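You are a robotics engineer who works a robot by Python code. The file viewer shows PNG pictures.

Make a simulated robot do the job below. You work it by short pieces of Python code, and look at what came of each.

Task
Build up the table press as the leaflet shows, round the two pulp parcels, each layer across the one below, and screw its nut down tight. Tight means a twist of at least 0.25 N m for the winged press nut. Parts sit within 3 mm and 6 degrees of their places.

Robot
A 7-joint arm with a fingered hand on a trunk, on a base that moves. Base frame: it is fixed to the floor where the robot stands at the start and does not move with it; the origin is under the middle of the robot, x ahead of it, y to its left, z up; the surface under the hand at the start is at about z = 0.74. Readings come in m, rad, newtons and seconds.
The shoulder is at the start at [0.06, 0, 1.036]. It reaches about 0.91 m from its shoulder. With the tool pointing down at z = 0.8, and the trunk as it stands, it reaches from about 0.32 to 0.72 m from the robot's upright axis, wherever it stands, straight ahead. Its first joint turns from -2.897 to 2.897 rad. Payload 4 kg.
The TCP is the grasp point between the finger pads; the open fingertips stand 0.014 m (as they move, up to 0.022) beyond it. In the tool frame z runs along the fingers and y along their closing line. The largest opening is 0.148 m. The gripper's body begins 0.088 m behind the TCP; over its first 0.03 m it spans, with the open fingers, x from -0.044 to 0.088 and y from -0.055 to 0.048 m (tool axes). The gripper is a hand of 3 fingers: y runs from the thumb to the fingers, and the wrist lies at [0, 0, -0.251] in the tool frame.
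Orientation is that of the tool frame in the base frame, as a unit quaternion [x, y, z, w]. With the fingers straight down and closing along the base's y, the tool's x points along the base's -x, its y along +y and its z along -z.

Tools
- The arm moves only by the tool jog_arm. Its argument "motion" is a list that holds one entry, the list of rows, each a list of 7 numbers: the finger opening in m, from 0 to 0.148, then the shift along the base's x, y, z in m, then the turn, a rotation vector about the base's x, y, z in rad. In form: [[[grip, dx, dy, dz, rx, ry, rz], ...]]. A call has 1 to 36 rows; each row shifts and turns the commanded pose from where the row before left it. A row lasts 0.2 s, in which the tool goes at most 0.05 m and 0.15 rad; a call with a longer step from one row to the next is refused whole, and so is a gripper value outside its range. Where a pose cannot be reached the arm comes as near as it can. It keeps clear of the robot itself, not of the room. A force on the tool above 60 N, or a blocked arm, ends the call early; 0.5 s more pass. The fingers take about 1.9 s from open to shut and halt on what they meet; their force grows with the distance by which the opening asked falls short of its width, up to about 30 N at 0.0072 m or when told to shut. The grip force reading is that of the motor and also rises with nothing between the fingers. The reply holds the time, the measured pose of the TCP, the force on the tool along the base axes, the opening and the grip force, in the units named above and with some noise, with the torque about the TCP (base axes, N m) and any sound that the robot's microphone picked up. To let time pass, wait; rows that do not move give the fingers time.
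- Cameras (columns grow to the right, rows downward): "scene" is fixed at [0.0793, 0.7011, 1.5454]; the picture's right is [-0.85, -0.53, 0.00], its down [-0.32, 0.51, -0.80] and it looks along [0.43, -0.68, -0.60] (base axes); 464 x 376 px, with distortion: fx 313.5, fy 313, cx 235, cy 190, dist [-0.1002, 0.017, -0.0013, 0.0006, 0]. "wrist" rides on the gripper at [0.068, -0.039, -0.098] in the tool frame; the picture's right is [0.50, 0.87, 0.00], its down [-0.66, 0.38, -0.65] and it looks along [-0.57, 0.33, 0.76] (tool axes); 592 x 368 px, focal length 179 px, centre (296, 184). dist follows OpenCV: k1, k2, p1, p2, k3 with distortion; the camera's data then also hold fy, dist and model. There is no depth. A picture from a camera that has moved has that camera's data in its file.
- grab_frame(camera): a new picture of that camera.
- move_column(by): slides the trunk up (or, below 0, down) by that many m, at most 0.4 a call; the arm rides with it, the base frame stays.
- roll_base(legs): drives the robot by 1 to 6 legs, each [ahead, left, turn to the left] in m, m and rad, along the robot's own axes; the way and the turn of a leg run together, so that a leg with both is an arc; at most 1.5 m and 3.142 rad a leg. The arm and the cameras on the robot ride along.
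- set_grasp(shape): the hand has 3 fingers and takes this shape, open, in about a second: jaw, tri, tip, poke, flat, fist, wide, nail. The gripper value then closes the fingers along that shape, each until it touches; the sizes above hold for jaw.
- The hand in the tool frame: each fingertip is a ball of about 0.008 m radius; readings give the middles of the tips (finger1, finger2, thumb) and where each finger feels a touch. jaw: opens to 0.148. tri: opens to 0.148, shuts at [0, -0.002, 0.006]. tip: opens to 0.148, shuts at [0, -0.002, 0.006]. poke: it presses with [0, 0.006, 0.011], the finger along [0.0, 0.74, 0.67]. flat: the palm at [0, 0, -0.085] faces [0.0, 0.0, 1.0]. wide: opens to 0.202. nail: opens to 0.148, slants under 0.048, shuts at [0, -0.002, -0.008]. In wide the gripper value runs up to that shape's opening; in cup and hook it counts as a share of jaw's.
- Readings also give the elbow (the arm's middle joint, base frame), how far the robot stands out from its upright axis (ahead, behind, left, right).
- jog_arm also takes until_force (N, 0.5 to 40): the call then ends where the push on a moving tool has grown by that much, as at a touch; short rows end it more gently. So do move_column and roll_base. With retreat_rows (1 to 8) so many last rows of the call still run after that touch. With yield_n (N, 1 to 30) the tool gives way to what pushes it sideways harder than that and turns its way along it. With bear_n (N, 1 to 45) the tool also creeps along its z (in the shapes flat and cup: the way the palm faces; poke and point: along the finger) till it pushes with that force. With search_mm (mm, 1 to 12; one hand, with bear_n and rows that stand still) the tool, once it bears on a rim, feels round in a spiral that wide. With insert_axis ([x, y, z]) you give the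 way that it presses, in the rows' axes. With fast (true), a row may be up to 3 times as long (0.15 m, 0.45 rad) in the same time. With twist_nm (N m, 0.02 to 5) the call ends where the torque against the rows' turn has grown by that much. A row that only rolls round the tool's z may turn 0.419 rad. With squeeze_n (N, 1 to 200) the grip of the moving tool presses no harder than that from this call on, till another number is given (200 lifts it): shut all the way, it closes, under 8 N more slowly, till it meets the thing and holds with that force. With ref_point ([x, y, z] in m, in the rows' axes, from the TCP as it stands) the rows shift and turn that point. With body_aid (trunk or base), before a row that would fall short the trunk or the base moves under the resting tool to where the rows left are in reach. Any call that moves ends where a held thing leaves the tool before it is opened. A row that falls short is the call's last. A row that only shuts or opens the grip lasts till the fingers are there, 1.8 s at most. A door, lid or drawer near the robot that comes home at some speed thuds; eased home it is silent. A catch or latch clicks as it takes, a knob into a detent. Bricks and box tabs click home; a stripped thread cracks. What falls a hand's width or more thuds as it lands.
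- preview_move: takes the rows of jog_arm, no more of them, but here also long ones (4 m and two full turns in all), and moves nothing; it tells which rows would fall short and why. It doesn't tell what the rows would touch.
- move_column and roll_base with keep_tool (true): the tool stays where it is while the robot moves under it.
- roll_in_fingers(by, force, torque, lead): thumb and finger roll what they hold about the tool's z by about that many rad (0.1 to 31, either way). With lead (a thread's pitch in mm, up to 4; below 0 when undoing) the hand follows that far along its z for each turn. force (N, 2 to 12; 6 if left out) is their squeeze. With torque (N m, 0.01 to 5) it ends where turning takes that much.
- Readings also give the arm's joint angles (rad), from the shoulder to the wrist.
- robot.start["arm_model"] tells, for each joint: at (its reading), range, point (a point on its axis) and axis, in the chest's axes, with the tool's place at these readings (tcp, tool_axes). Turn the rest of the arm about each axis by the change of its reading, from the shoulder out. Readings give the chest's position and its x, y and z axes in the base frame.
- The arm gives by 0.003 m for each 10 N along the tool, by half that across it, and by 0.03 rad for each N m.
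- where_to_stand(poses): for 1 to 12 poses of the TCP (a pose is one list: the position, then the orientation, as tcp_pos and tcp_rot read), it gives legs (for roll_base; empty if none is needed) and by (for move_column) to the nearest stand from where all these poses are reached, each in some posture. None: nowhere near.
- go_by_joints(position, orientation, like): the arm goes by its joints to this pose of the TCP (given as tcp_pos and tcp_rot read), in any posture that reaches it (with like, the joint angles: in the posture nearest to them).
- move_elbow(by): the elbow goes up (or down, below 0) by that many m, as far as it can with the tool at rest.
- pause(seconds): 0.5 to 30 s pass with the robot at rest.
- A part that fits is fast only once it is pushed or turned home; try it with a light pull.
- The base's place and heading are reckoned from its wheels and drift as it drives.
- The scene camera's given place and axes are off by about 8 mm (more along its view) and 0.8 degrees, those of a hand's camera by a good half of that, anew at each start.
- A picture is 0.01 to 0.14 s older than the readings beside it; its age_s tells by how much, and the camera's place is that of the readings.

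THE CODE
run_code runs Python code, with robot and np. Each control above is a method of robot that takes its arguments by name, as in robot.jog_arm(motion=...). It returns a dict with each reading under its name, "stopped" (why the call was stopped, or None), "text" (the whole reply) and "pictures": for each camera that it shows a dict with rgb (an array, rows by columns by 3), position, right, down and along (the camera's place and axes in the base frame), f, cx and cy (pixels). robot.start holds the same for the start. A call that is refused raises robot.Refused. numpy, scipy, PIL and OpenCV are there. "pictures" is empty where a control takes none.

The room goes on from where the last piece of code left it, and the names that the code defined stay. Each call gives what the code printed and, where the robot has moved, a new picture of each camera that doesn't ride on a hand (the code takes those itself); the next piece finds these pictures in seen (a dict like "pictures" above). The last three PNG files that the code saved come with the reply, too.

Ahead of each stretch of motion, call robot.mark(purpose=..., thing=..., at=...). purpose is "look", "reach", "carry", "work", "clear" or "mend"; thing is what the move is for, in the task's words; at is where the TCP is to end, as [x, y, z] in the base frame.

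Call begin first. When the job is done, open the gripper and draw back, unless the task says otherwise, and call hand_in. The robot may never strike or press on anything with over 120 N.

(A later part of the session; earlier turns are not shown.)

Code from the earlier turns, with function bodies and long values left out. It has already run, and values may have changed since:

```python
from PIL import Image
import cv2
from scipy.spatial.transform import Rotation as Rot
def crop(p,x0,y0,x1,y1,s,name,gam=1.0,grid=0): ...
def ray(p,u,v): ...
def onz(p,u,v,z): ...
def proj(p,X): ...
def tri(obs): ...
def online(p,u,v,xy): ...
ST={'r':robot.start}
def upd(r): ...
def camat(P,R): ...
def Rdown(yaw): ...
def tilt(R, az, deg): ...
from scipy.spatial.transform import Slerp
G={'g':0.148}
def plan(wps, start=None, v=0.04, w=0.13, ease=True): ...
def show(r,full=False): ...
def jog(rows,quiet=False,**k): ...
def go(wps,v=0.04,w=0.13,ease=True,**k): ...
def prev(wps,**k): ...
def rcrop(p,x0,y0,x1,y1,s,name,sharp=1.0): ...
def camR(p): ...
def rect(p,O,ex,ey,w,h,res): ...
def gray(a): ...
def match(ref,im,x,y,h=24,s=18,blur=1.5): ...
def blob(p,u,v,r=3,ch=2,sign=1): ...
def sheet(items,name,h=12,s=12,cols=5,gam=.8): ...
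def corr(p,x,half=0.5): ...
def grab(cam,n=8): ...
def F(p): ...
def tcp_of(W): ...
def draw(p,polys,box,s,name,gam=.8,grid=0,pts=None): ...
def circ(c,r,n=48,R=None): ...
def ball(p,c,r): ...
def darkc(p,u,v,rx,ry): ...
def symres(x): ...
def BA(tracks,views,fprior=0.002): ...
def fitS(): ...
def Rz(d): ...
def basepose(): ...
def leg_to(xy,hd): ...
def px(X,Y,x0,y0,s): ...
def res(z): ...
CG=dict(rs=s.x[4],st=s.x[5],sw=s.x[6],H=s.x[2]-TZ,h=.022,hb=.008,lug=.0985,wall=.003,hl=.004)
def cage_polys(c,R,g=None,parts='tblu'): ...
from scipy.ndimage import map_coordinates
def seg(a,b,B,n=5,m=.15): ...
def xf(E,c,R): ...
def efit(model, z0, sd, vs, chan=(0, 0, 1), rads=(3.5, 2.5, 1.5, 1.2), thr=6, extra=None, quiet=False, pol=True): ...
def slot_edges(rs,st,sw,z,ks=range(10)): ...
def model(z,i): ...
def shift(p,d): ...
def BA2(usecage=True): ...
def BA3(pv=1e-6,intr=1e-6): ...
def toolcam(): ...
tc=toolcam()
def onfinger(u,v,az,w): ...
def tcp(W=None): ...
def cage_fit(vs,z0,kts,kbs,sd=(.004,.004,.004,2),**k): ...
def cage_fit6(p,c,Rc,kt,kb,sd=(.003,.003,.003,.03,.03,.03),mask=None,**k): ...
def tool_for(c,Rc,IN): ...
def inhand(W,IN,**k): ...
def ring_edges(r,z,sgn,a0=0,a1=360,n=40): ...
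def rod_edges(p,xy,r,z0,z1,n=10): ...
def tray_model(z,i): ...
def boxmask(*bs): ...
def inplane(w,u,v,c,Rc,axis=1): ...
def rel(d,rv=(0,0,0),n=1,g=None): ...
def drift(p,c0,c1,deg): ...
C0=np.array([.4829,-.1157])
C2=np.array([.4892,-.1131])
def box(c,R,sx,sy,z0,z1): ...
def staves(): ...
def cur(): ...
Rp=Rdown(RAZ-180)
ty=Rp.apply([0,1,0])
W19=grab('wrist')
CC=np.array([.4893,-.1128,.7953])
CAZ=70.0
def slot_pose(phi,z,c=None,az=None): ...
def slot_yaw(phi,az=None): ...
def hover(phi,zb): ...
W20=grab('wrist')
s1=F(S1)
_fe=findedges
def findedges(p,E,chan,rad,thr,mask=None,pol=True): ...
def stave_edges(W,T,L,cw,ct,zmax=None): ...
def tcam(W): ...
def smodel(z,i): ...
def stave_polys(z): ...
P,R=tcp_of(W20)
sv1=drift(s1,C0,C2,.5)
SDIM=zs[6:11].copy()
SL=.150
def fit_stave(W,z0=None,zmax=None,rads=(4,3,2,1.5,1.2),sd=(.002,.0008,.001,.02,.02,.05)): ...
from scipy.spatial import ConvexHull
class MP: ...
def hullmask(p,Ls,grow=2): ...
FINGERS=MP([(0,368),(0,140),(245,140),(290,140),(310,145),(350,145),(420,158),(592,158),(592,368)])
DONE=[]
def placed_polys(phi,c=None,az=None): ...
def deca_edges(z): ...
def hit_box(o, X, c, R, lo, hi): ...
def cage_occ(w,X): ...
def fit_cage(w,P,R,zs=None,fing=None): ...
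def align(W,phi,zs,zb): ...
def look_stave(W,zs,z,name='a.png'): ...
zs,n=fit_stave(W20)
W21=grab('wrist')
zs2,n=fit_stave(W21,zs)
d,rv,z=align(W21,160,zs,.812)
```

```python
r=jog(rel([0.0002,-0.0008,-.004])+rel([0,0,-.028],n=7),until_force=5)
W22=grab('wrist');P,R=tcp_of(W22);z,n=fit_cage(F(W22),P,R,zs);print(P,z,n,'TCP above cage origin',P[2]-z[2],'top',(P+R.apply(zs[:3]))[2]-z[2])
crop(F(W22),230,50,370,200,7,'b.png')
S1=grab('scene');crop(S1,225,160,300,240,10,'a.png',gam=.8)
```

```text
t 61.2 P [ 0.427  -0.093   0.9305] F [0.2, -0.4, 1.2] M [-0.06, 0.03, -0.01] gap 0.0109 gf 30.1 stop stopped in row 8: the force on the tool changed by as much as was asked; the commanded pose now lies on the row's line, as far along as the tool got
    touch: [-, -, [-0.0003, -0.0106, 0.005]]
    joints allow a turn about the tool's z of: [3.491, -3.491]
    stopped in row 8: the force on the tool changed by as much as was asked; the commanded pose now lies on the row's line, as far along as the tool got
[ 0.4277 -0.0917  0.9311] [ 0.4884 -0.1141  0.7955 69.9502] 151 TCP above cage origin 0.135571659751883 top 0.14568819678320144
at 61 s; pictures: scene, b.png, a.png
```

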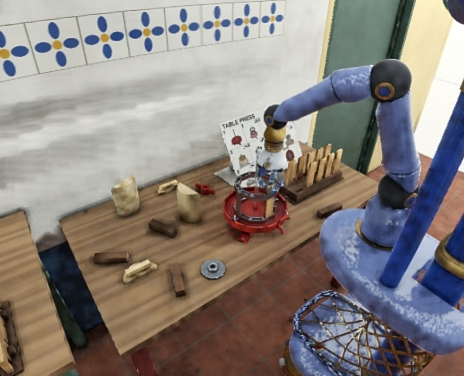

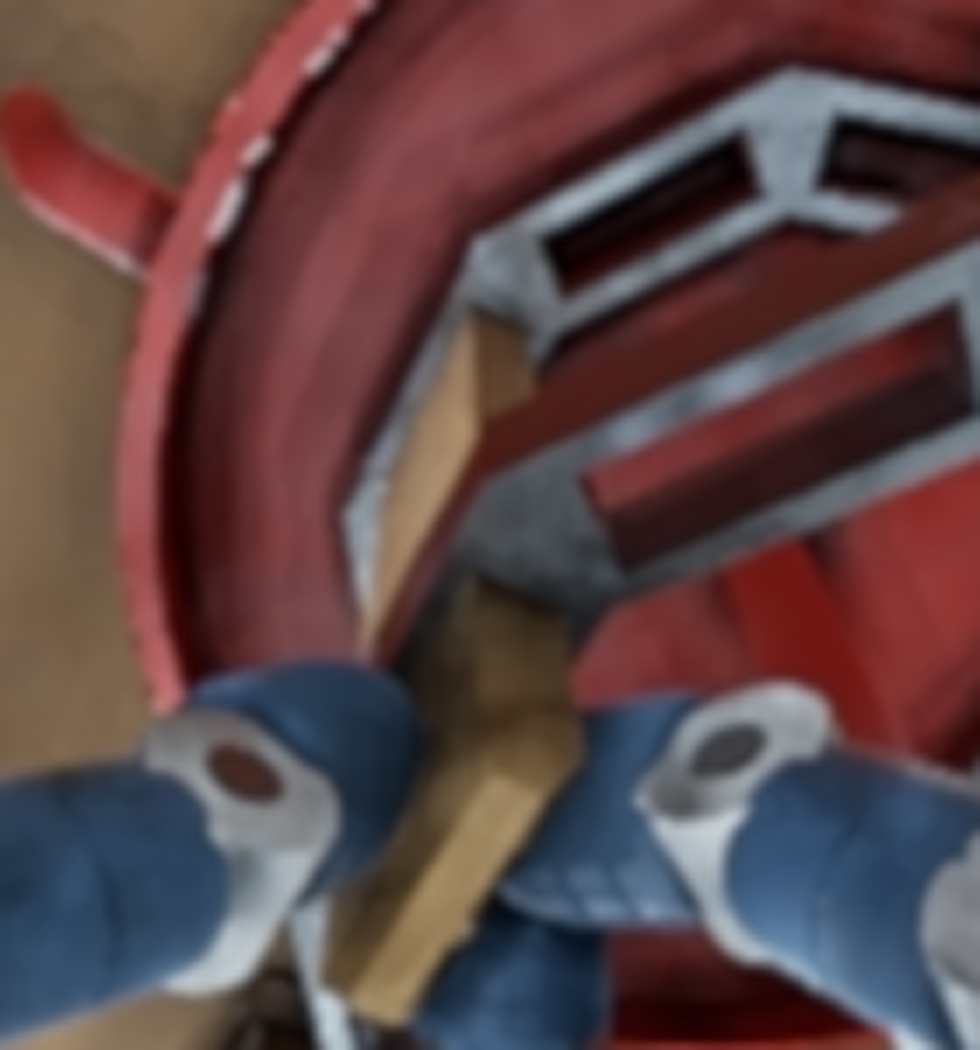

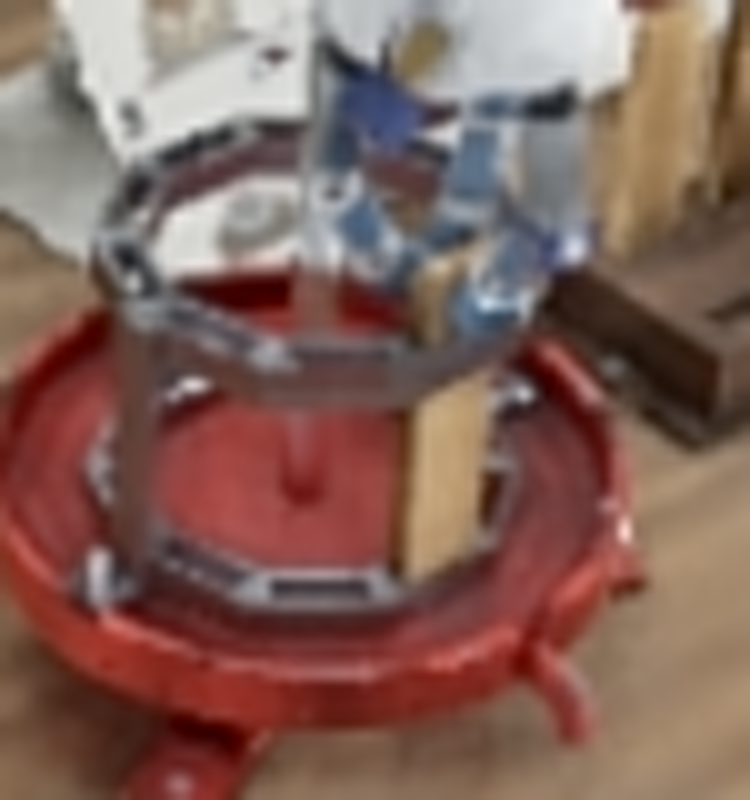

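```python
RODTOP=1.056
def hand_spheres(g):
    r=g/2+.008;S=[]
    rm=np.interp(r,[.008,.033,.082],[.044,.058,.066]);rd=np.interp(r,[.008,.033,.082],[.022,.042,.078])
    for az in(30,150,-90):
        e=np.array([np.cos(np.radians(az)),np.sin(np.radians(az)),0])
        ch=[(r,.006,.0095),(rd,-.018,.0105),(rm,-.048,.013),(.040,-.086,.014)]
        for a,b in zip(ch[:-1],ch[1:]):
            for t in(0,.5,1): q=np.array(a)*(1-t)+np.array(b)*t;S.append([*(e*q[0]+[0,0,q[1]]),q[2]])
    for z in np.arange(-.098,-.27,-.02):
        for az in range(0,360,30): S.append([.038*np.cos(np.radians(az)),.038*np.sin(np.radians(az)),z,.011])
    S+=[[0,0,-.098,.012],[.02,0,-.098,.012],[-.02,0,-.098,.012],[0,.02,-.098,.012],[0,-.02,-.098,.012],[.07,-.04,-.103,.022],[.065,-.037,-.135,.014]]
    return np.array(S)
def rod_dist(X):
    return np.hypot(np.maximum(np.linalg.norm(X[:,:2]-CC[:2],axis=1)-.007,0),np.maximum(X[:,2]-RODTOP,0))
def path_clear(rows,start=None,extra=None,skip=0,tail=0,obst=None):
    P,R=start or cur();m=[]
    for row in rows:
        for k in range(2):
            P=P+np.array(row[1:4])/2;R=Rot.from_rotvec(np.array(row[4:])/2)*R
            S=hand_spheres(row[0]);S=S if extra is None else np.vstack([S,extra]);X=P+R.apply(S[:,:3]);m.append(((obst or rod_dist)(X)-S[:,3]).min())
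    return np.array(m)
def smooth(wps,start=None,v=.04,w=.13,rc=.03,vend=.5):
    # flowing path through waypoints (P,R,grip) with rounded corners
    P,R=start or cur();g=G['g'];Ps=[P];Rs=[R];gs=[g]
    for a,b,c in wps: Ps.append(Ps[-1] if a is None else np.array(a,float));Rs.append(Rs[-1] if b is None else b);gs.append(gs[-1] if c is None else c)
    cost=[max(np.linalg.norm(Ps[i+1]-Ps[i])/v,(Rs[i+1]*Rs[i].inv()).magnitude()/w,1e-3) for i in range(len(wps))]
    T=np.r_[0,np.cumsum(cost)];n=max(1,int(np.ceil(T[-1]-1e-6)))
    ws=np.ones(n)
    if n>=3: ws=np.r_[.5,ws,vend]
    ts=np.r_[0,np.cumsum(ws)]/ws.sum()*T[-1];ts[-1]=T[-1]
    sl=Slerp(T,Rot.concatenate(Rs));Rr=sl(np.clip(ts,0,T[-1]));Pp=np.stack([np.interp(ts,T,np.array(Ps)[:,k]) for k in range(3)],1);gg=np.interp(ts,T,gs)
    return [[float(gg[i+1]),*map(float,Pp[i+1]-Pp[i]),*map(float,(Rr[i+1]*Rr[i].inv()).as_rotvec())] for i in range(len(ts)-1)]
def polar(az,r,z): return np.array([CC[0]+r*np.cos(np.radians(az)),CC[1]+r*np.sin(np.radians(az)),z])
def azof(P): return np.degrees(np.arctan2(P[1]-CC[1],P[0]-CC[0]))%360
def arcs(a0,a1,r,z0,z1,sg,end):
    da=((a1-a0)*sg)%360;k=int(max(da-end,0)//35)+(1 if da>end else 0)
    return [polar(a0+sg*(da-end)*(i+1)/k,r,z0+(z1-z0)*(i+1)/(k+1)) for i in range(k)]
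def spread(Ps,P0,R0,R1,g0=None,g1=None):
    L=np.cumsum([np.linalg.norm(b-a) for a,b in zip([P0]+Ps[:-1],Ps)]);f=L/L[-1];rv=(R1*R0.inv()).as_rotvec()
    return [(p,Rot.from_rotvec(rv*t)*R0,None if g1 is None else g0+(g1-g0)*t) for p,t in zip(Ps,f)]
SV=[s_+[.0005,.001,0] for s_ in staves()]
for s_ in SV: s_[2]=.898
def release(phi,g=.026):
    P,R=cur();robot.mark(purpose="clear",thing="stave",at=(P+[0,0,.035]).tolist())
    r=jog(rel([0,0,0],g=g)+rel([0,0,.006],g=g)+rel([0,0,.029],n=2,g=g),quiet=True);DONE.append(phi);return r
def pick_stave(i):
    P,R=cur();Pg=SV[i]+ty*.005+[0,0,-.010];Pa=Pg+[0,0,.045];best=None
    a0=azof(P);out=polar(a0,.105,P[2]+.008)
    for sg in(1,-1):
        for first in([],[out]):
            for end in(90,60,45):
                Ps=first+arcs(a0,azof(Pa),.125,P[2]+.008,.965,sg,end)+[Pa+[0,0,.015]]
                rows=smooth(spread(Ps,P,R,Rp,G['g'],.045)+[(Pa-[0,0,.01],None,None)],(P,R),v=.045,w=.14,vend=.6)+rel([0,0,-.028],n=2,g=.045)+rel([0,0,-.007],g=.045)
                m=path_clear(rows,(P,R))
                if m[:2].min()>.002 and m[2:].min()>.008 and m[6:].min()>.015 and (best is None or len(rows)<len(best)): best=rows
    robot.mark(purpose="reach",thing="stave",at=Pg.tolist())
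    r=jog(best+rel([0,0,0],g=0.,n=4),quiet=True)
    if r['grasp_force']<20 and not r['stopped']: r=jog(rel([0,0,0],g=0.,n=1),quiet=True)
    print('picked',i,'err',np.array(r['tcp_pos'])-Pg,'gap',r['finger_gap'],r['grasp_force'],'F',r['force'],r['fingertips']);return r
STV=np.array([[x,-.005,z,.006] for x in(-.012,0,.012) for z in np.arange(0,.141,.01)])
def carry_stave(phi):
    P,R=cur();Ph,Rh=hover(phi,.953);up=np.array([P[0],P[1],1.05]);best=None
    for sg in(1,-1):
        for end in(90,60,40):
            Ps=[polar(azof(up),np.linalg.norm(up[:2]-CC[:2])-.05,1.10)]+[p for p in arcs(azof(Ph),azof(up),.072,1.10,1.10,sg,end)][::-1]+[Ph+[0,0,.004]]
            rows=rel([0,0,.006])+rel([0,0,.016])+rel([0,0,.028])+smooth([(up,None,None)]+spread(Ps,up,R,Rh),(P+[0,0,.05],R),v=.045,w=.14)
            m=path_clear(rows,(P,R),STV)
            if m.min()>.014 and (best is None or len(rows)<len(best)): best=rows
    robot.mark(purpose="carry",thing="stave",at=hover(phi,.791)[0].tolist())
    r=jog(best,quiet=True);W=grab('wrist',5);zs,n=fit_stave(W);print('in hand',zs,n,'gap',r['finger_gap'],r['grasp_force'])
    d,rv,z=align(W,phi,zs,.947);return W,zs,d,rv,z
def insert(phi,zs,d,rv):
    assert np.linalg.norm(d[:2])<.012 and np.linalg.norm(rv)<.12
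    r=jog(rel(d,rv,n=2)+rel([0,0,-.028],n=2),quiet=True)
    r=jog(rel([0,0,-.135],n=27),until_force=6,quiet=True)
    W=grab('wrist',3);P,R=tcp_of(W);z,n=fit_cage(F(W),P,R,zs);z2,_=fit_stave(W,zs,zmax=.07,rads=(3,2,1.5),sd=(.001,.0005,.001,.005,.005,.03))
    top=(P+R.apply(z2[:3]))[2]-z[2];print('top over cage origin',round(top,4),'cage',z,n);return top,W,z
release(160);r=pick_stave(5)
assert r['grasp_force']>20 and r['finger_gap']>.006
W,zs,d,rv,z=carry_stave(124);look_stave(W,zs,z)
```

```text
picked 5 err [-0.0022 -0.0007  0.0012] gap 0.0115 30.1 F [0.8, -0.5, 0.3] [[0.0057, 0.0056, 0.0033], [-0.005, 0.0058, 0.0026], [0.0004, -0.0139, 0.0054]]
in hand [-0.     -0.0044 -0.0115  0.0011  0.0177  0.0154] 64 gap 0.012 30.3
cage [ 0.487  -0.1143  0.7965 69.8613] 248 tip now [ 0.4549 -0.0567  0.9616] want [ 0.4484 -0.0567  0.9482] turn [-0.0069  0.0176  0.0133]
at 72 s; pictures: scene, a.png
```

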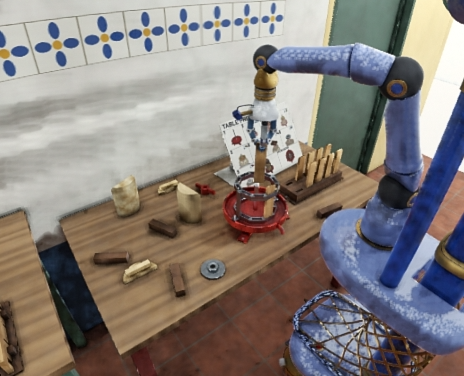

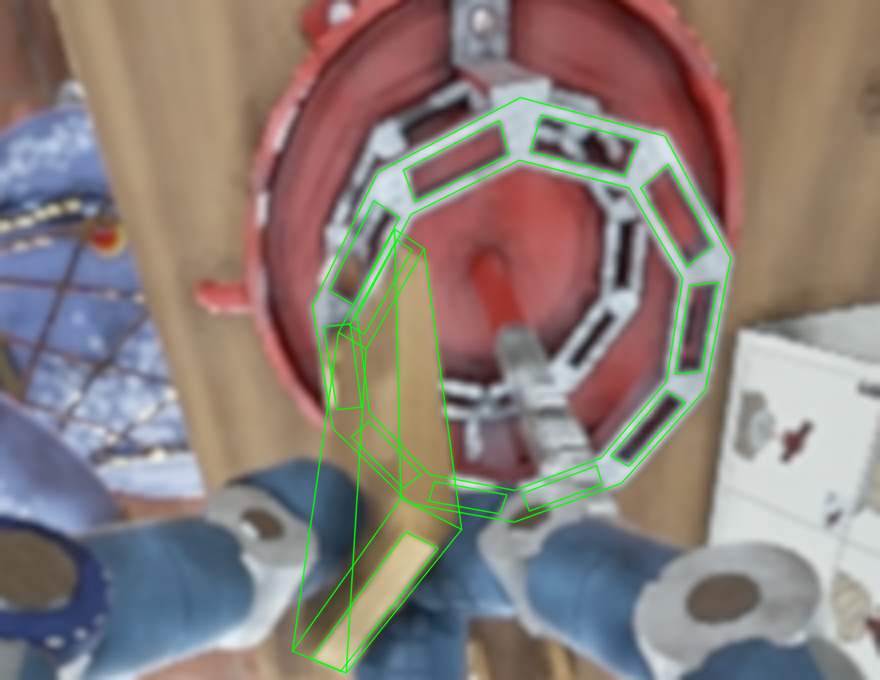

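```python
def both(W,zs,z,name):
    w=F(W);P,R=tcp_of(W)
    a=draw(w,[P+R.apply(l) for l in stave_polys(np.r_[zs,SDIM])[:2]]+[[P+R.apply(zs[:3]+Rot.from_rotvec(zs[3:]).apply([sx*.0171,sy*.005,.1]))] for sx,sy in((1,1),(1,-1),(-1,-1))]+cage_polys(z[:3],Rz(z[3]),parts='t')[2:],(230,40,390,200),5,None)
    Image.fromarray(np.hstack([a,crop(w,230,40,390,200,5,None,gam=.8)])).save(name)
both(W,zs,z,'a.png')
top,W,z=insert(124,zs,d,rv);both(W,zs,z,'b.png')
```

```text
t 79.7 P [ 0.4507 -0.0585  0.9296] F [0.2, -1.6, 2.7] M [0.0, 0.03, 0.01] gap 0.0121 gf 29.8 stop stopped in row 27: the force on the tool changed by as much as was asked; the commanded pose now lies on the row's line, as far along as the tool got
    touch: [-, -, [0.001, -0.0087, 0.0054]]
    joints allow a turn about the tool's z of: [2.793, -4.189]
    stopped in row 27: the force on the tool changed by as much as was asked; the commanded pose now lies on the row's line, as far along as the tool got
top over cage origin 0.1467 cage [ 0.4865 -0.1141  0.7942 69.931 ] 134
at 80 s; pictures: scene, a.png, b.png
```

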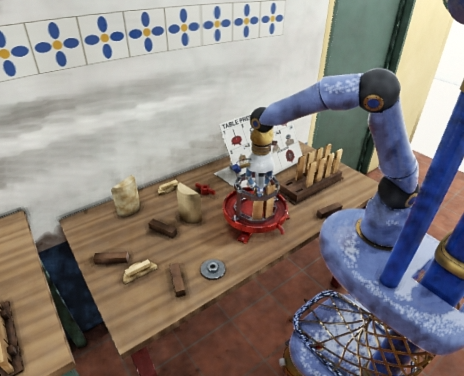

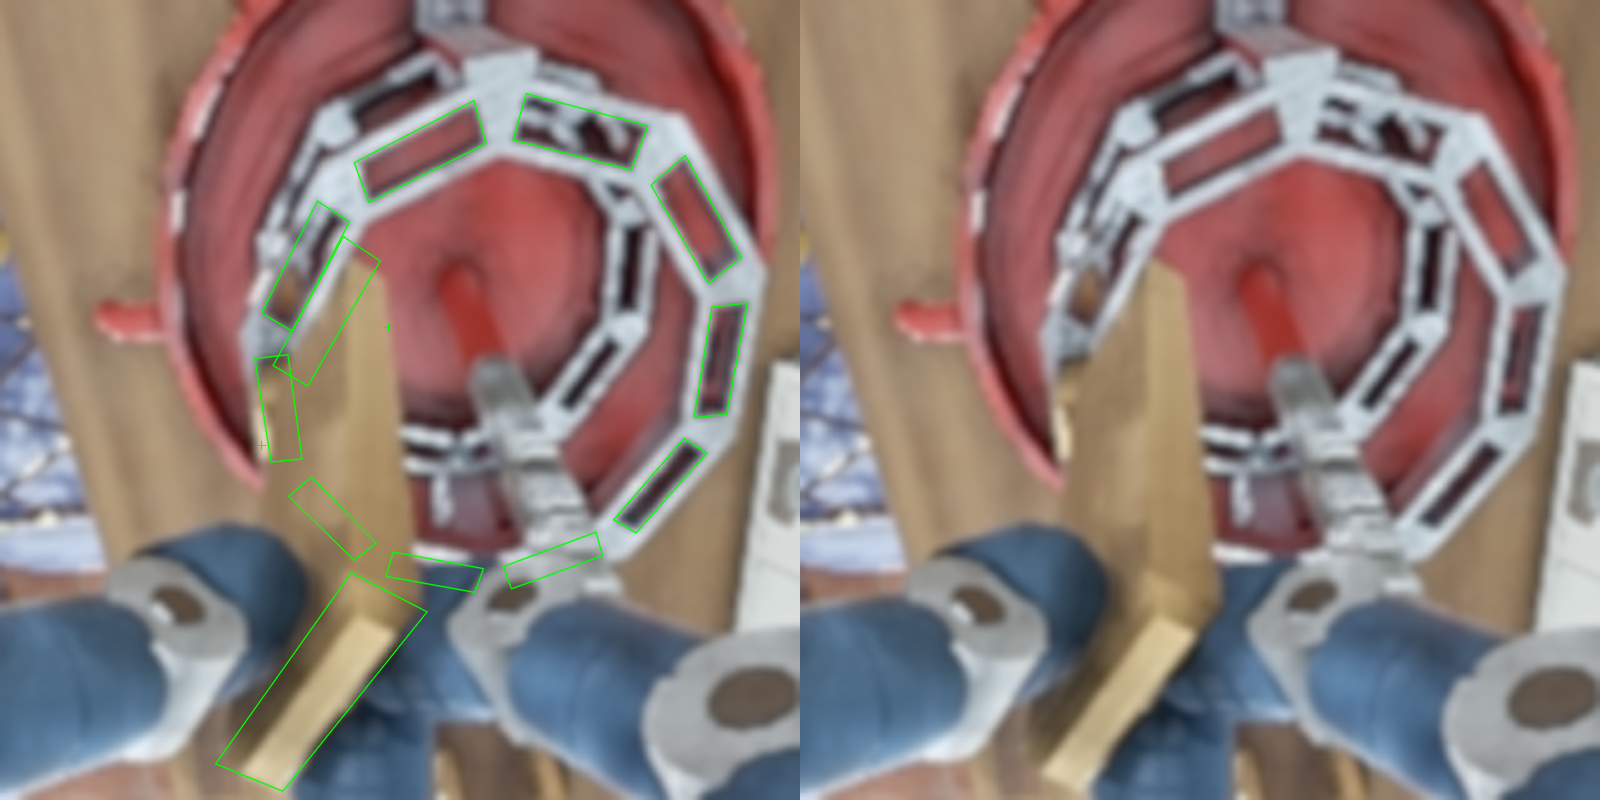

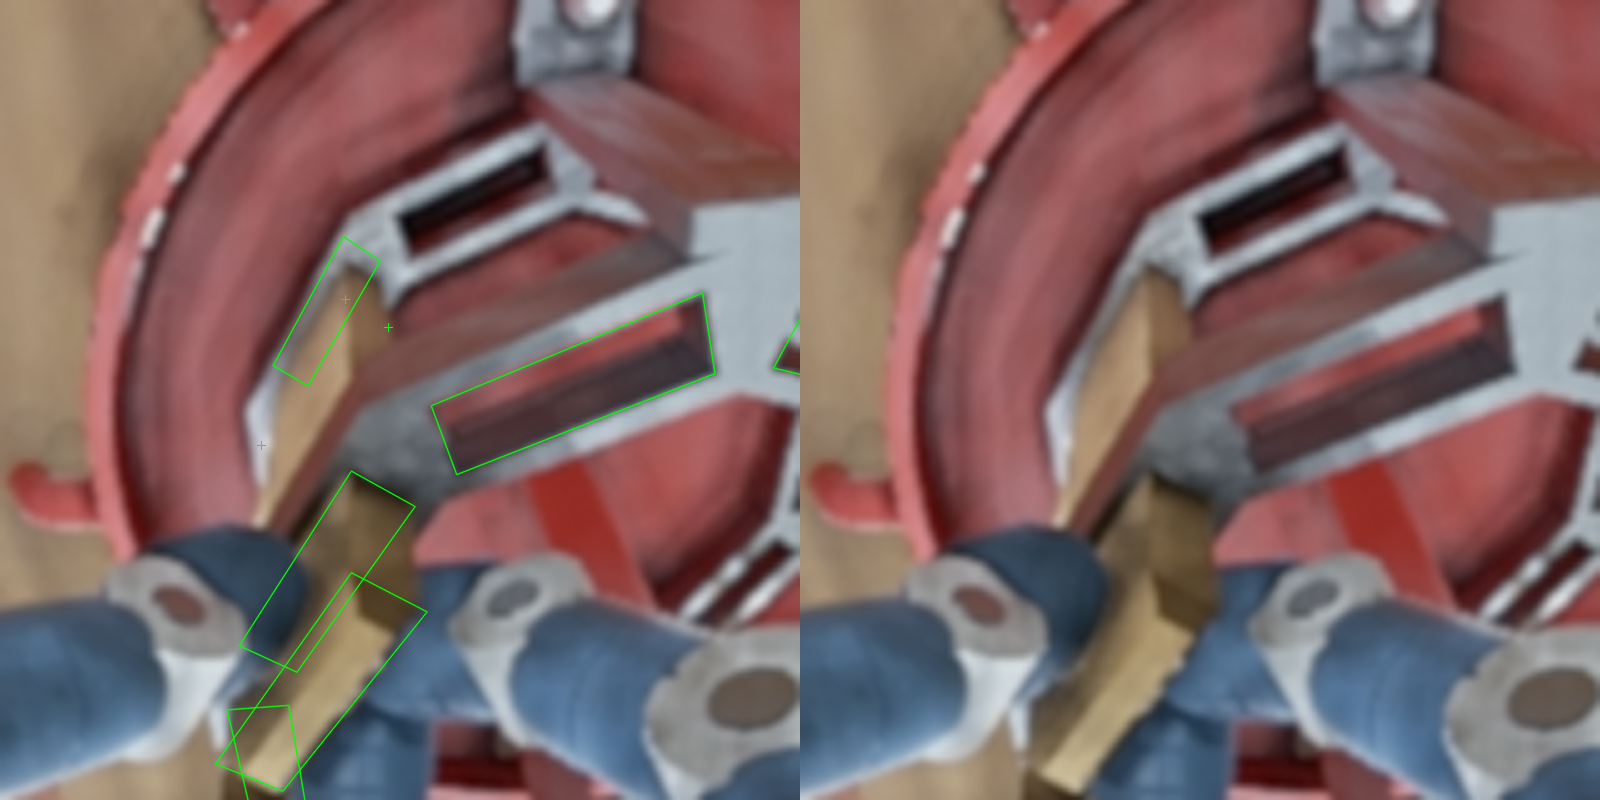

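```python
_fe2=findedges
def findedges(p,E,chan,rad,thr,mask=None,pol=True):
    if not(isinstance(chan,str)): return _fe2(p,E,chan,rad,thr,mask,pol)
    k=np.linalg.norm(E[:,6:9],axis=1)>.5;ok=np.zeros(len(E),bool);q=np.zeros((len(E),2));n=q.copy()
    ok[k],q[k],n[k]=_fe(p,E[k],(0,1,-1),rad,3.5,mask,True)
    ok[~k],q[~k],n[~k]=_fe2(p,E[~k],None,min(rad,3),thr,mask,True)
    return ok,q,n
def stave_edges(W,T,L,cw,ct,zmax=None):
    w,t=W/2,T/2;B=[0,0,0];Lb=L-.003;ze=(zmax or Lb)-.004
    E=[seg([w,-t,.022],[w,-t,ze],B,10,0),seg([w,t,.010],[w,t,ze],[0,-1,0],14,0),seg([-w,-t,.06],[-w,-t,max(ze,.061)],[0,1,0],6,0)]
    if zmax is None: E+=[seg([-w,-t,Lb],[w,-t,Lb],[0,1,0],14,.08),seg([w,-t,Lb],[w,t,Lb],[-1,0,0],10,.25)]
    a,b=w-cw,t-ct
    E+=[seg([-a,-b,0],[a,-b,0],B,8),seg([-a,b,0],[a,b,0],B,8),seg([a,-b,0],[a,b,0],B,4,.25),seg([-a,-b,0],[-a,b,0],B,4,.25)]
    return np.vstack(E)
def fit_stave(W,z0=None,zmax=None,rads=(8,6,4,3,2,1.5),sd=(.002,.0008,.001,.03,.03,.05)):
    E=stave_edges(*SDIM,zmax=zmax)
    z=efit(lambda z,i:xf(E,z[:3],Rot.from_rotvec(z[3:6])),[0,-.0046,-.0105,0,0,0] if z0 is None else z0,sd,[(tcam(W),None)],chan='mix',rads=rads,thr=5,quiet=True)
    return z,int(ST['fs'][0][0].sum())
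print(fit_stave(W20),fit_stave(W19))
CC=np.array([.4882,-.1136,.7953])
release(124);r=pick_stave(1)
assert r['grasp_force']>20 and r['finger_gap']>.006
W,zs,d,rv,z=carry_stave(88);both(W,zs,z,'a.png')
```

```text
(array([ 0.0001, -0.0047, -0.01  , -0.0195, -0.0108, -0.0346]), 75) (array([ 0.    , -0.0048, -0.0098, -0.0166, -0.0121, -0.0197]), 69)
picked 1 err [-0.0006 -0.0016  0.0005] gap 0.0115 29.5 F [-0.3, -0.3, -0.2] [[0.0065, 0.0037, 0.004], [-0.0048, 0.0046, 0.0039], [0.0004, -0.0151, 0.0049]]
in hand [ 0.0001 -0.0049 -0.0087 -0.0052 -0.0132 -0.0153] 72 gap 0.0115 30.0
cage [ 0.4875 -0.1142  0.7948 69.9418] 246 tip now [ 0.4907 -0.0433  0.9569] want [ 0.49   -0.0449  0.9465] turn [ 0.0045 -0.0178 -0.0102]
at 91 s; pictures: scene, a.png
```

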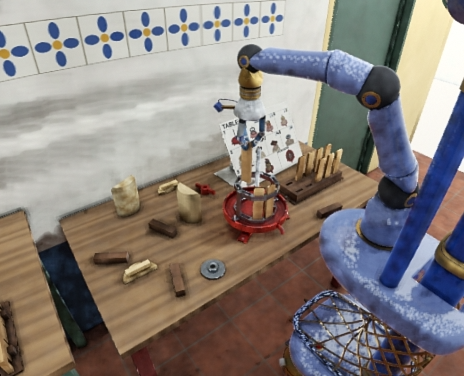

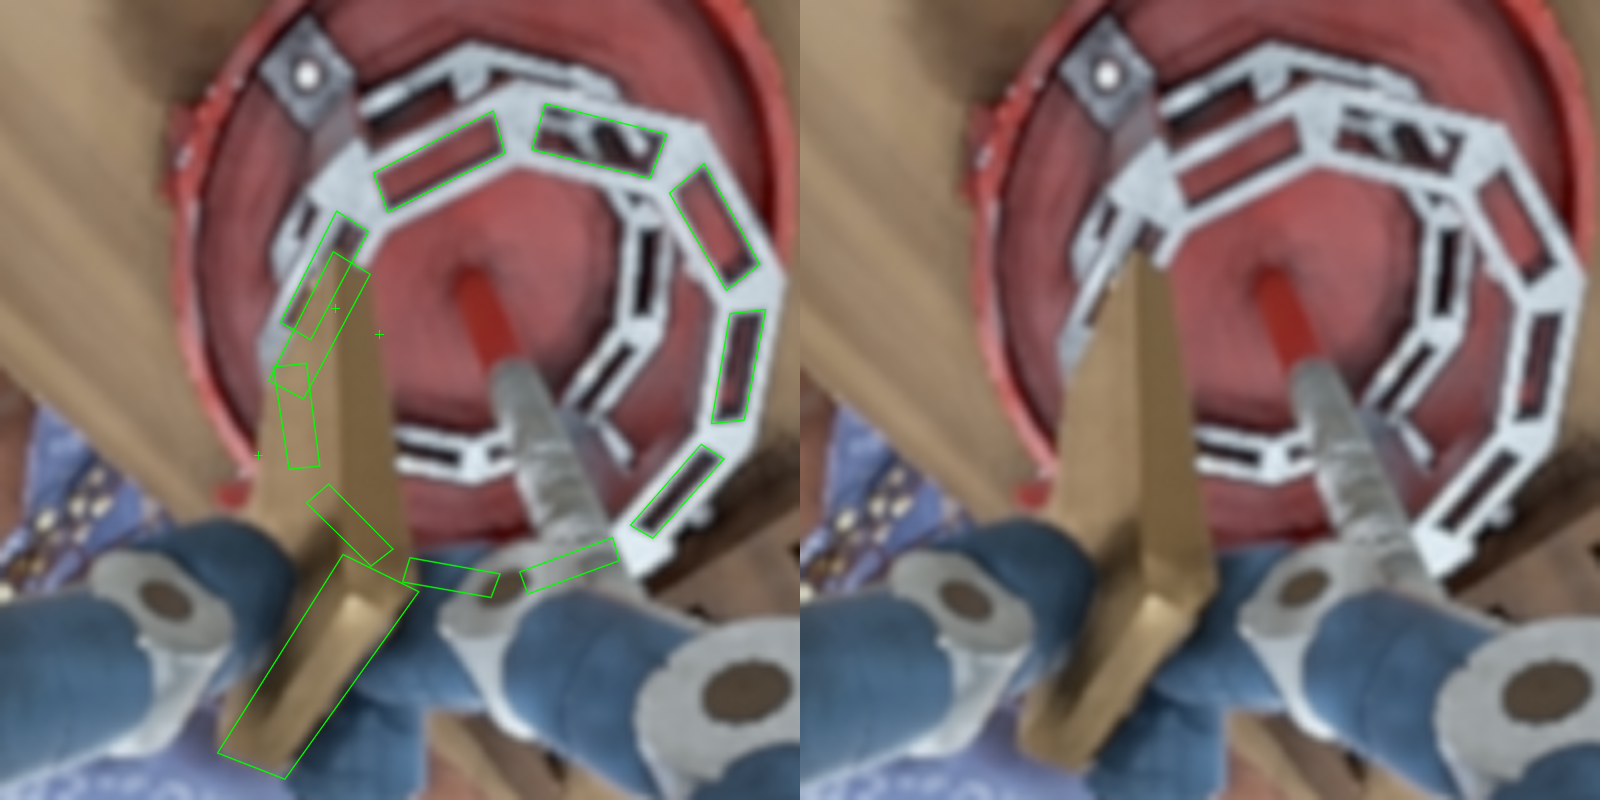

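```python
def cycle(phi,nxt,nphi):
    global W,zs,d,rv,z
    top,Wi,zi=insert(phi,zs,d,rv);both(Wi,zs,zi,'b.png')
    assert .143<top<.149,'not home'
    release(phi)
    if nxt is None: return
    r=pick_stave(nxt)
    assert r['grasp_force']>20 and r['finger_gap']>.006
    W,zs,d,rv,z=carry_stave(nphi);both(W,zs,z,'a.png')
cycle(88,6,52)
```

```text
t 98.6 P [ 0.4885 -0.0498  0.9316] F [0.3, 0.3, -0.3] M [0.0, 0.01, 0.0] gap 0.0119 gf 30.2 stop stopped in row 27: the force on the tool changed by as much as was asked; the commanded pose now lies on the row's line, as far along as the tool got
    touch: [-, -, [0.0001, -0.01, 0.006]]
    joints allow a turn about the tool's z of: [2.094, -4.887]
    stopped in row 27: the force on the tool changed by as much as was asked; the commanded pose now lies on the row's line, as far along as the tool got
top over cage origin 0.1448 cage [ 0.4866 -0.1138  0.7953 69.978 ] 142
picked 6 err [-0.0024  0.0018 -0.0016] gap 0.0132 30.2 F [-0.5, 0.4, -0.6] [[0.005, 0.0082, 0.002], [-0.005, 0.0083, 0.0023], [-0.0007, -0.0122, 0.0046]]
in hand [-0.0036 -0.0036 -0.0033 -0.0441  0.003   0.0358] 62 gap 0.0127 30.0
cage [ 0.4881 -0.114   0.7933 69.9722] 286 tip now [ 0.5372 -0.0552  0.9528] want [ 0.5308 -0.0594  0.945 ] turn [-0.0408  0.0212  0.0358]
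at 110 s; pictures: scene, b.png, a.png
```

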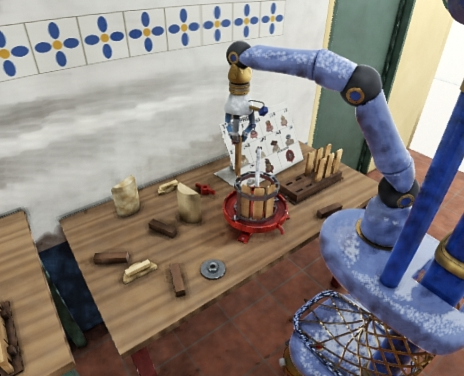

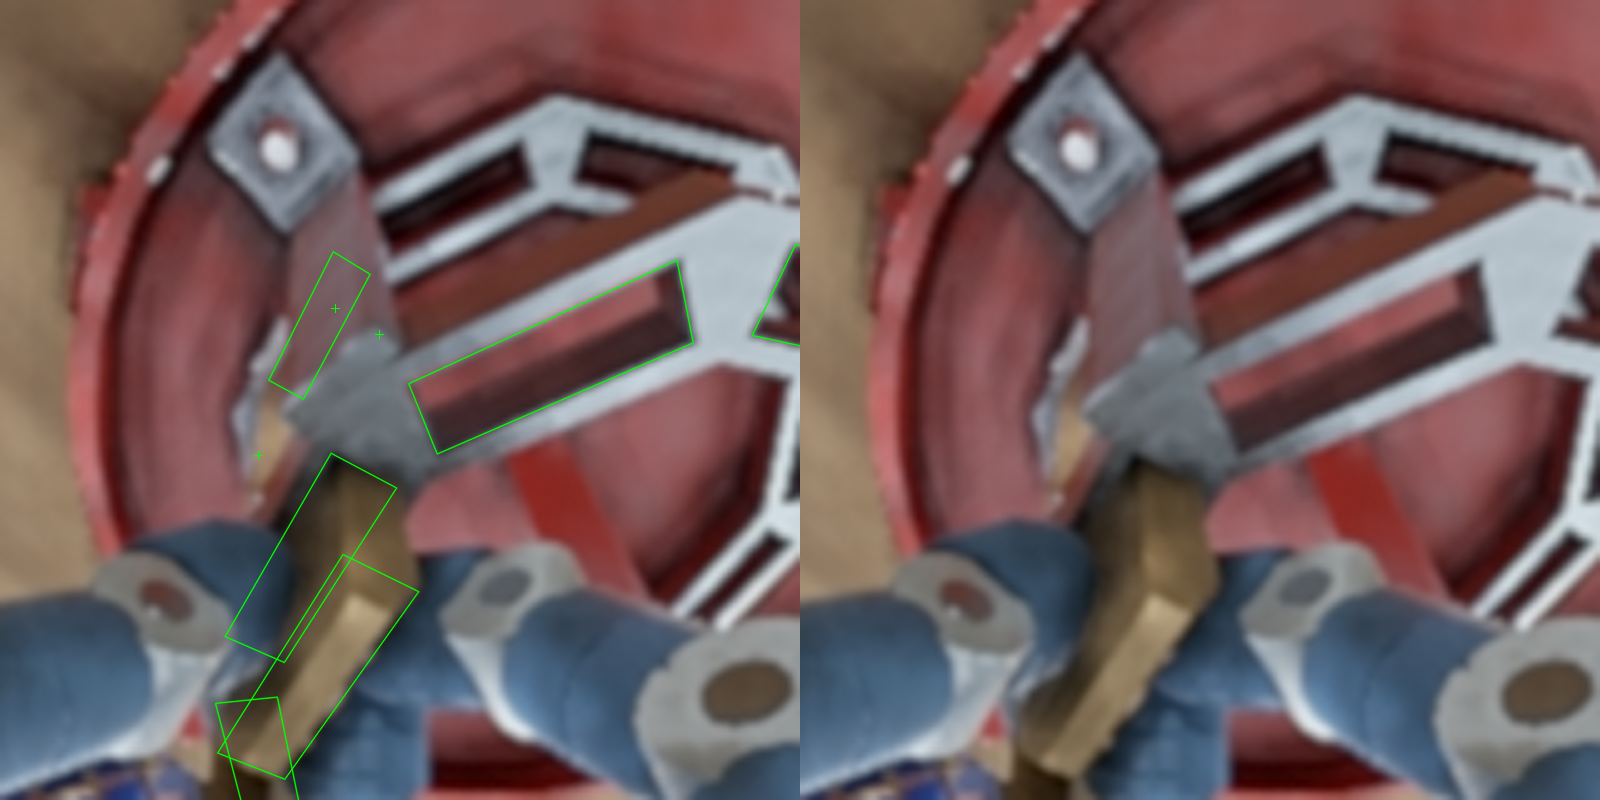

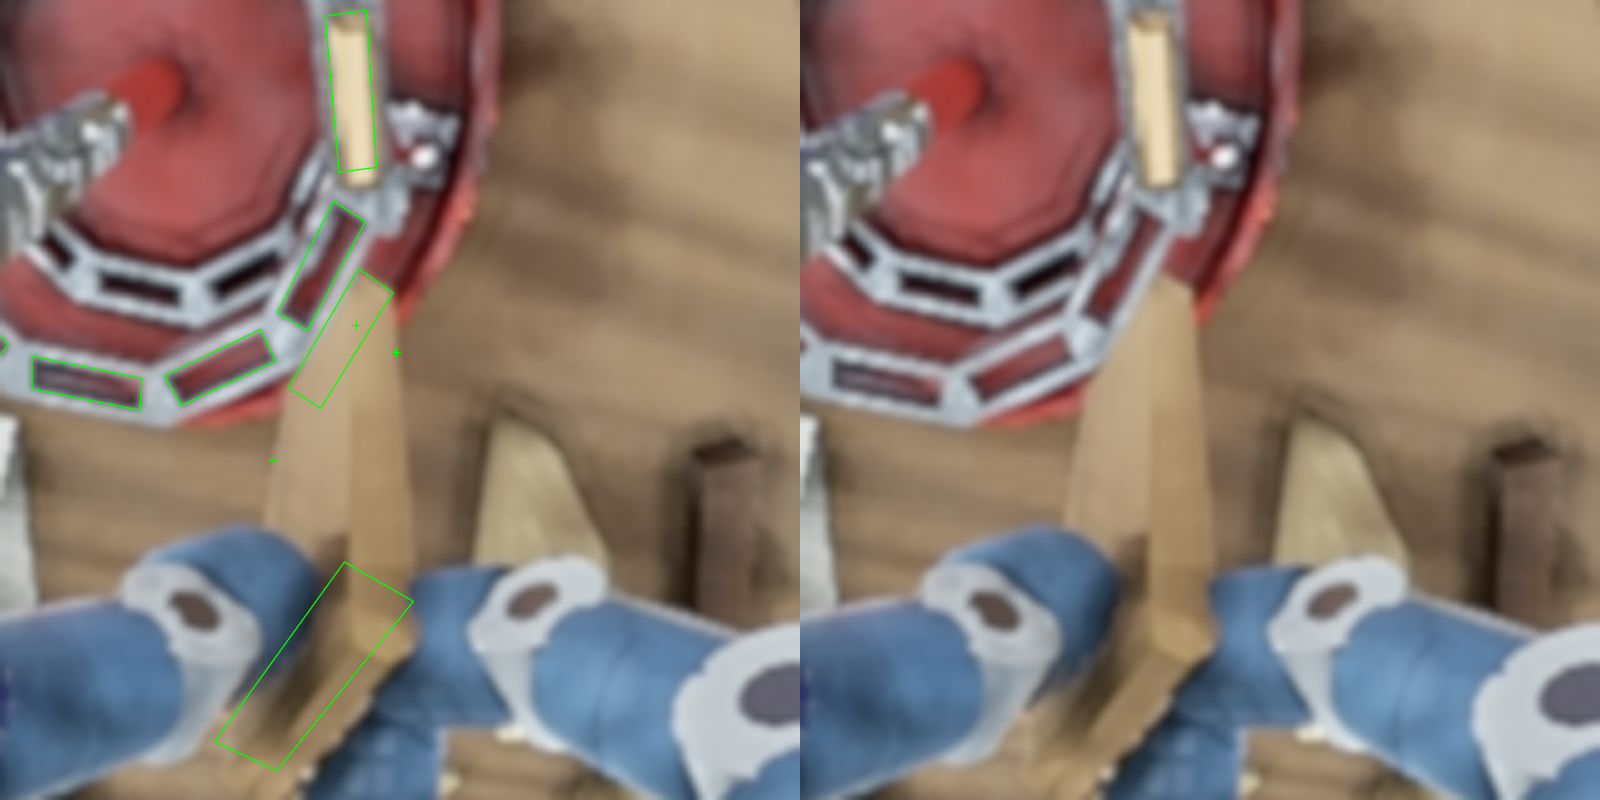

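```python
_fs=fit_stave
def escore(W,z):
    p=tcam(W);E=xf(stave_edges(*SDIM),z[:3],Rot.from_rotvec(z[3:6]));g=cv2.GaussianBlur(p['rgb'].astype(np.float32),(0,0),.5)
    u=proj(p,E[:,:3]);t=proj(p,E[:,:3]+E[:,3:6]*1e-4)-u;n=np.stack([-t[:,1],t[:,0]],1);n/=np.linalg.norm(n,axis=1)[:,None]
    sm=lambda Q:np.stack([map_coordinates(g[...,k],[Q[:,1],Q[:,0]],order=1) for k in range(3)],-1)
    return np.sqrt(np.linalg.norm(sm(u+.7*n)-sm(u-.7*n),axis=1)).mean()
def fit_stave(W,z0=None,zmax=None,**k):
    if z0 is not None: return _fs(W,z0,zmax,**k)
    c=[]
    for zt in(-.009,-.011,-.013):
        for x in(-.002,.001):
            z,n=_fs(W,[x,-.004,zt,0,0,0],sd=(.001,.001,.0003,.03,.03,.05));c.append((escore(W,z),z,n))
    c.sort(key=lambda a:-a[0]);z,n=_fs(W,c[0][1],rads=(2,1.5),sd=(.001,.001,.0005,.03,.03,.05));return z,n
zs,n=fit_stave(W);print(zs,n);d,rv,z=align(W,52,zs,.947);both(W,zs,z,'a.png')
```

```text
[-0.0042 -0.0022 -0.0108 -0.0272  0.0167 -0.016 ] 66
cage [ 0.4881 -0.1139  0.7933 69.973 ] 283 tip now [ 0.5353 -0.0552  0.9603] want [ 0.5308 -0.0594  0.945 ] turn [-0.036   0.0001 -0.016 ]
at 110 s; pictures: a.png
```

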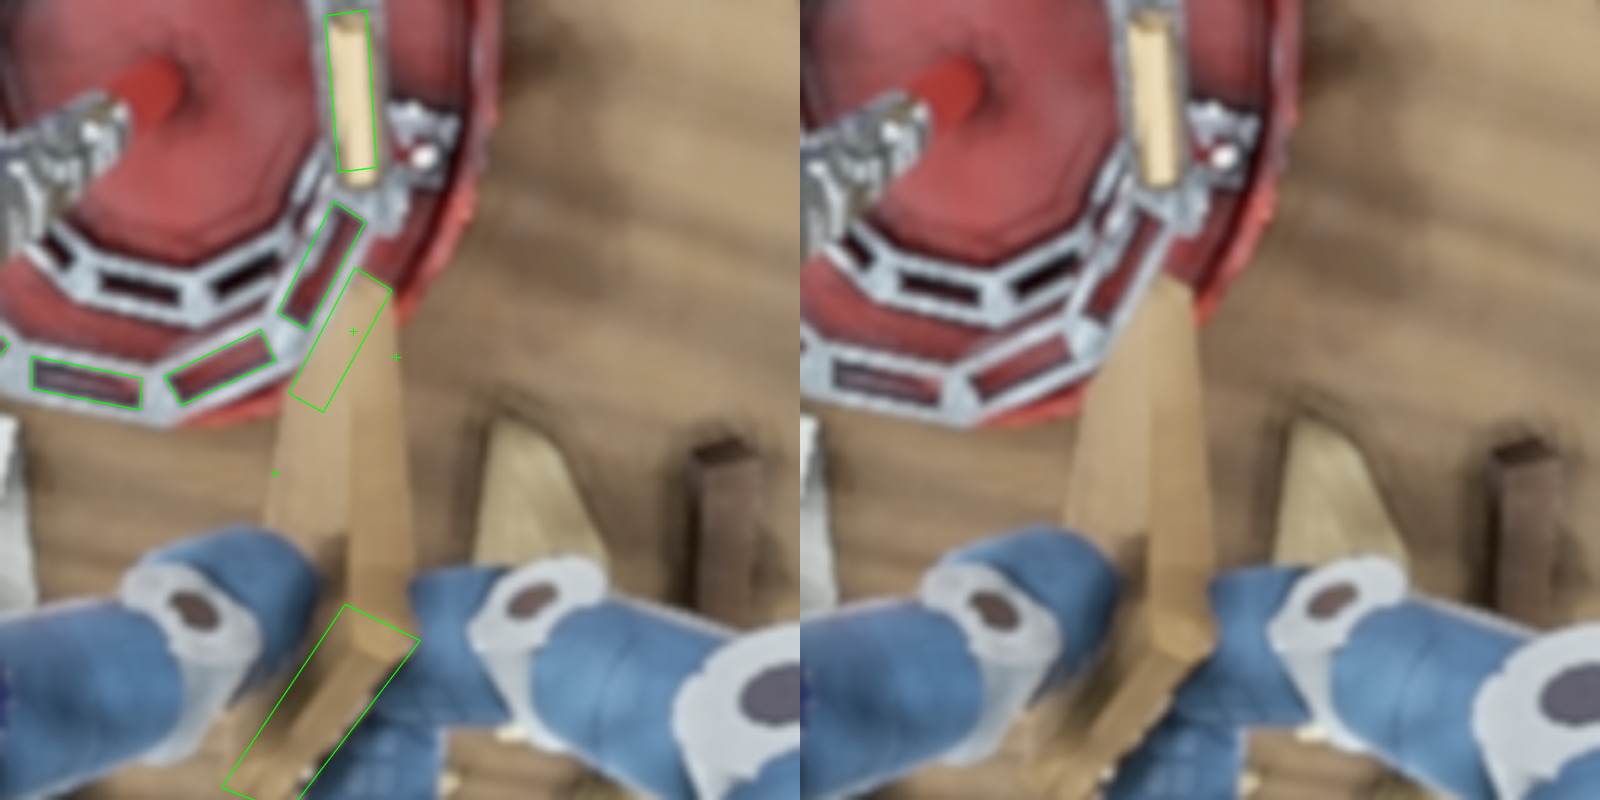

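```python
_ins=insert
def insert(phi,zs,d,rv):
    m=path_clear(rel(d,rv,n=2)+rel([0,0,-.157],n=8),None);m2=path_clear(rel(d,rv,n=2)+rel([0,0,-.157],n=8,g=.026),None)
    print('rod clearance shut/open',m.min().round(4),m2.min().round(4));assert m.min()>.003
    return _ins(phi,zs,d,rv)
cycle(52,2,16)
```

```text
rod clearance shut/open 0.0086 0.0015
t 117.6 P [ 0.5307 -0.0557  0.9298] F [-1.3, 0.8, 2.4] M [0.03, 0.04, 0.03] gap 0.0129 gf 30.0 stop stopped in row 27: the force on the tool changed by as much as was asked; the commanded pose now lies on the row's line, as far along as the tool got
    touch: [-, -, [0.0006, -0.0063, 0.0056]]
    joints allow a turn about the tool's z of: [4.363, -2.967]
    stopped in row 27: the force on the tool changed by as much as was asked; the commanded pose now lies on the row's line, as far along as the tool got
top over cage origin 0.1456 cage [ 0.4891 -0.1138  0.7948 69.8249] 154
picked 2 err [ 0.0006  0.0012 -0.0006] gap 0.0108 29.5 F [-0.9, 0.1, 0.3] [[0.0048, 0.0054, 0.0033], [-0.0047, 0.0062, 0.0033], [0.0003, -0.0134, 0.005]]
in hand [-0.0026 -0.0044 -0.0093 -0.0023  0.0022 -0.0227] 65 gap 0.0104 30.5
cage [ 0.4885 -0.1138  0.793  69.7422] 259 tip now [ 0.5595 -0.0956  0.9581] want [ 0.5552 -0.095   0.9447] turn [-0.0046  0.0068 -0.0224]
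at 130 s; pictures: scene, b.png, a.png
```

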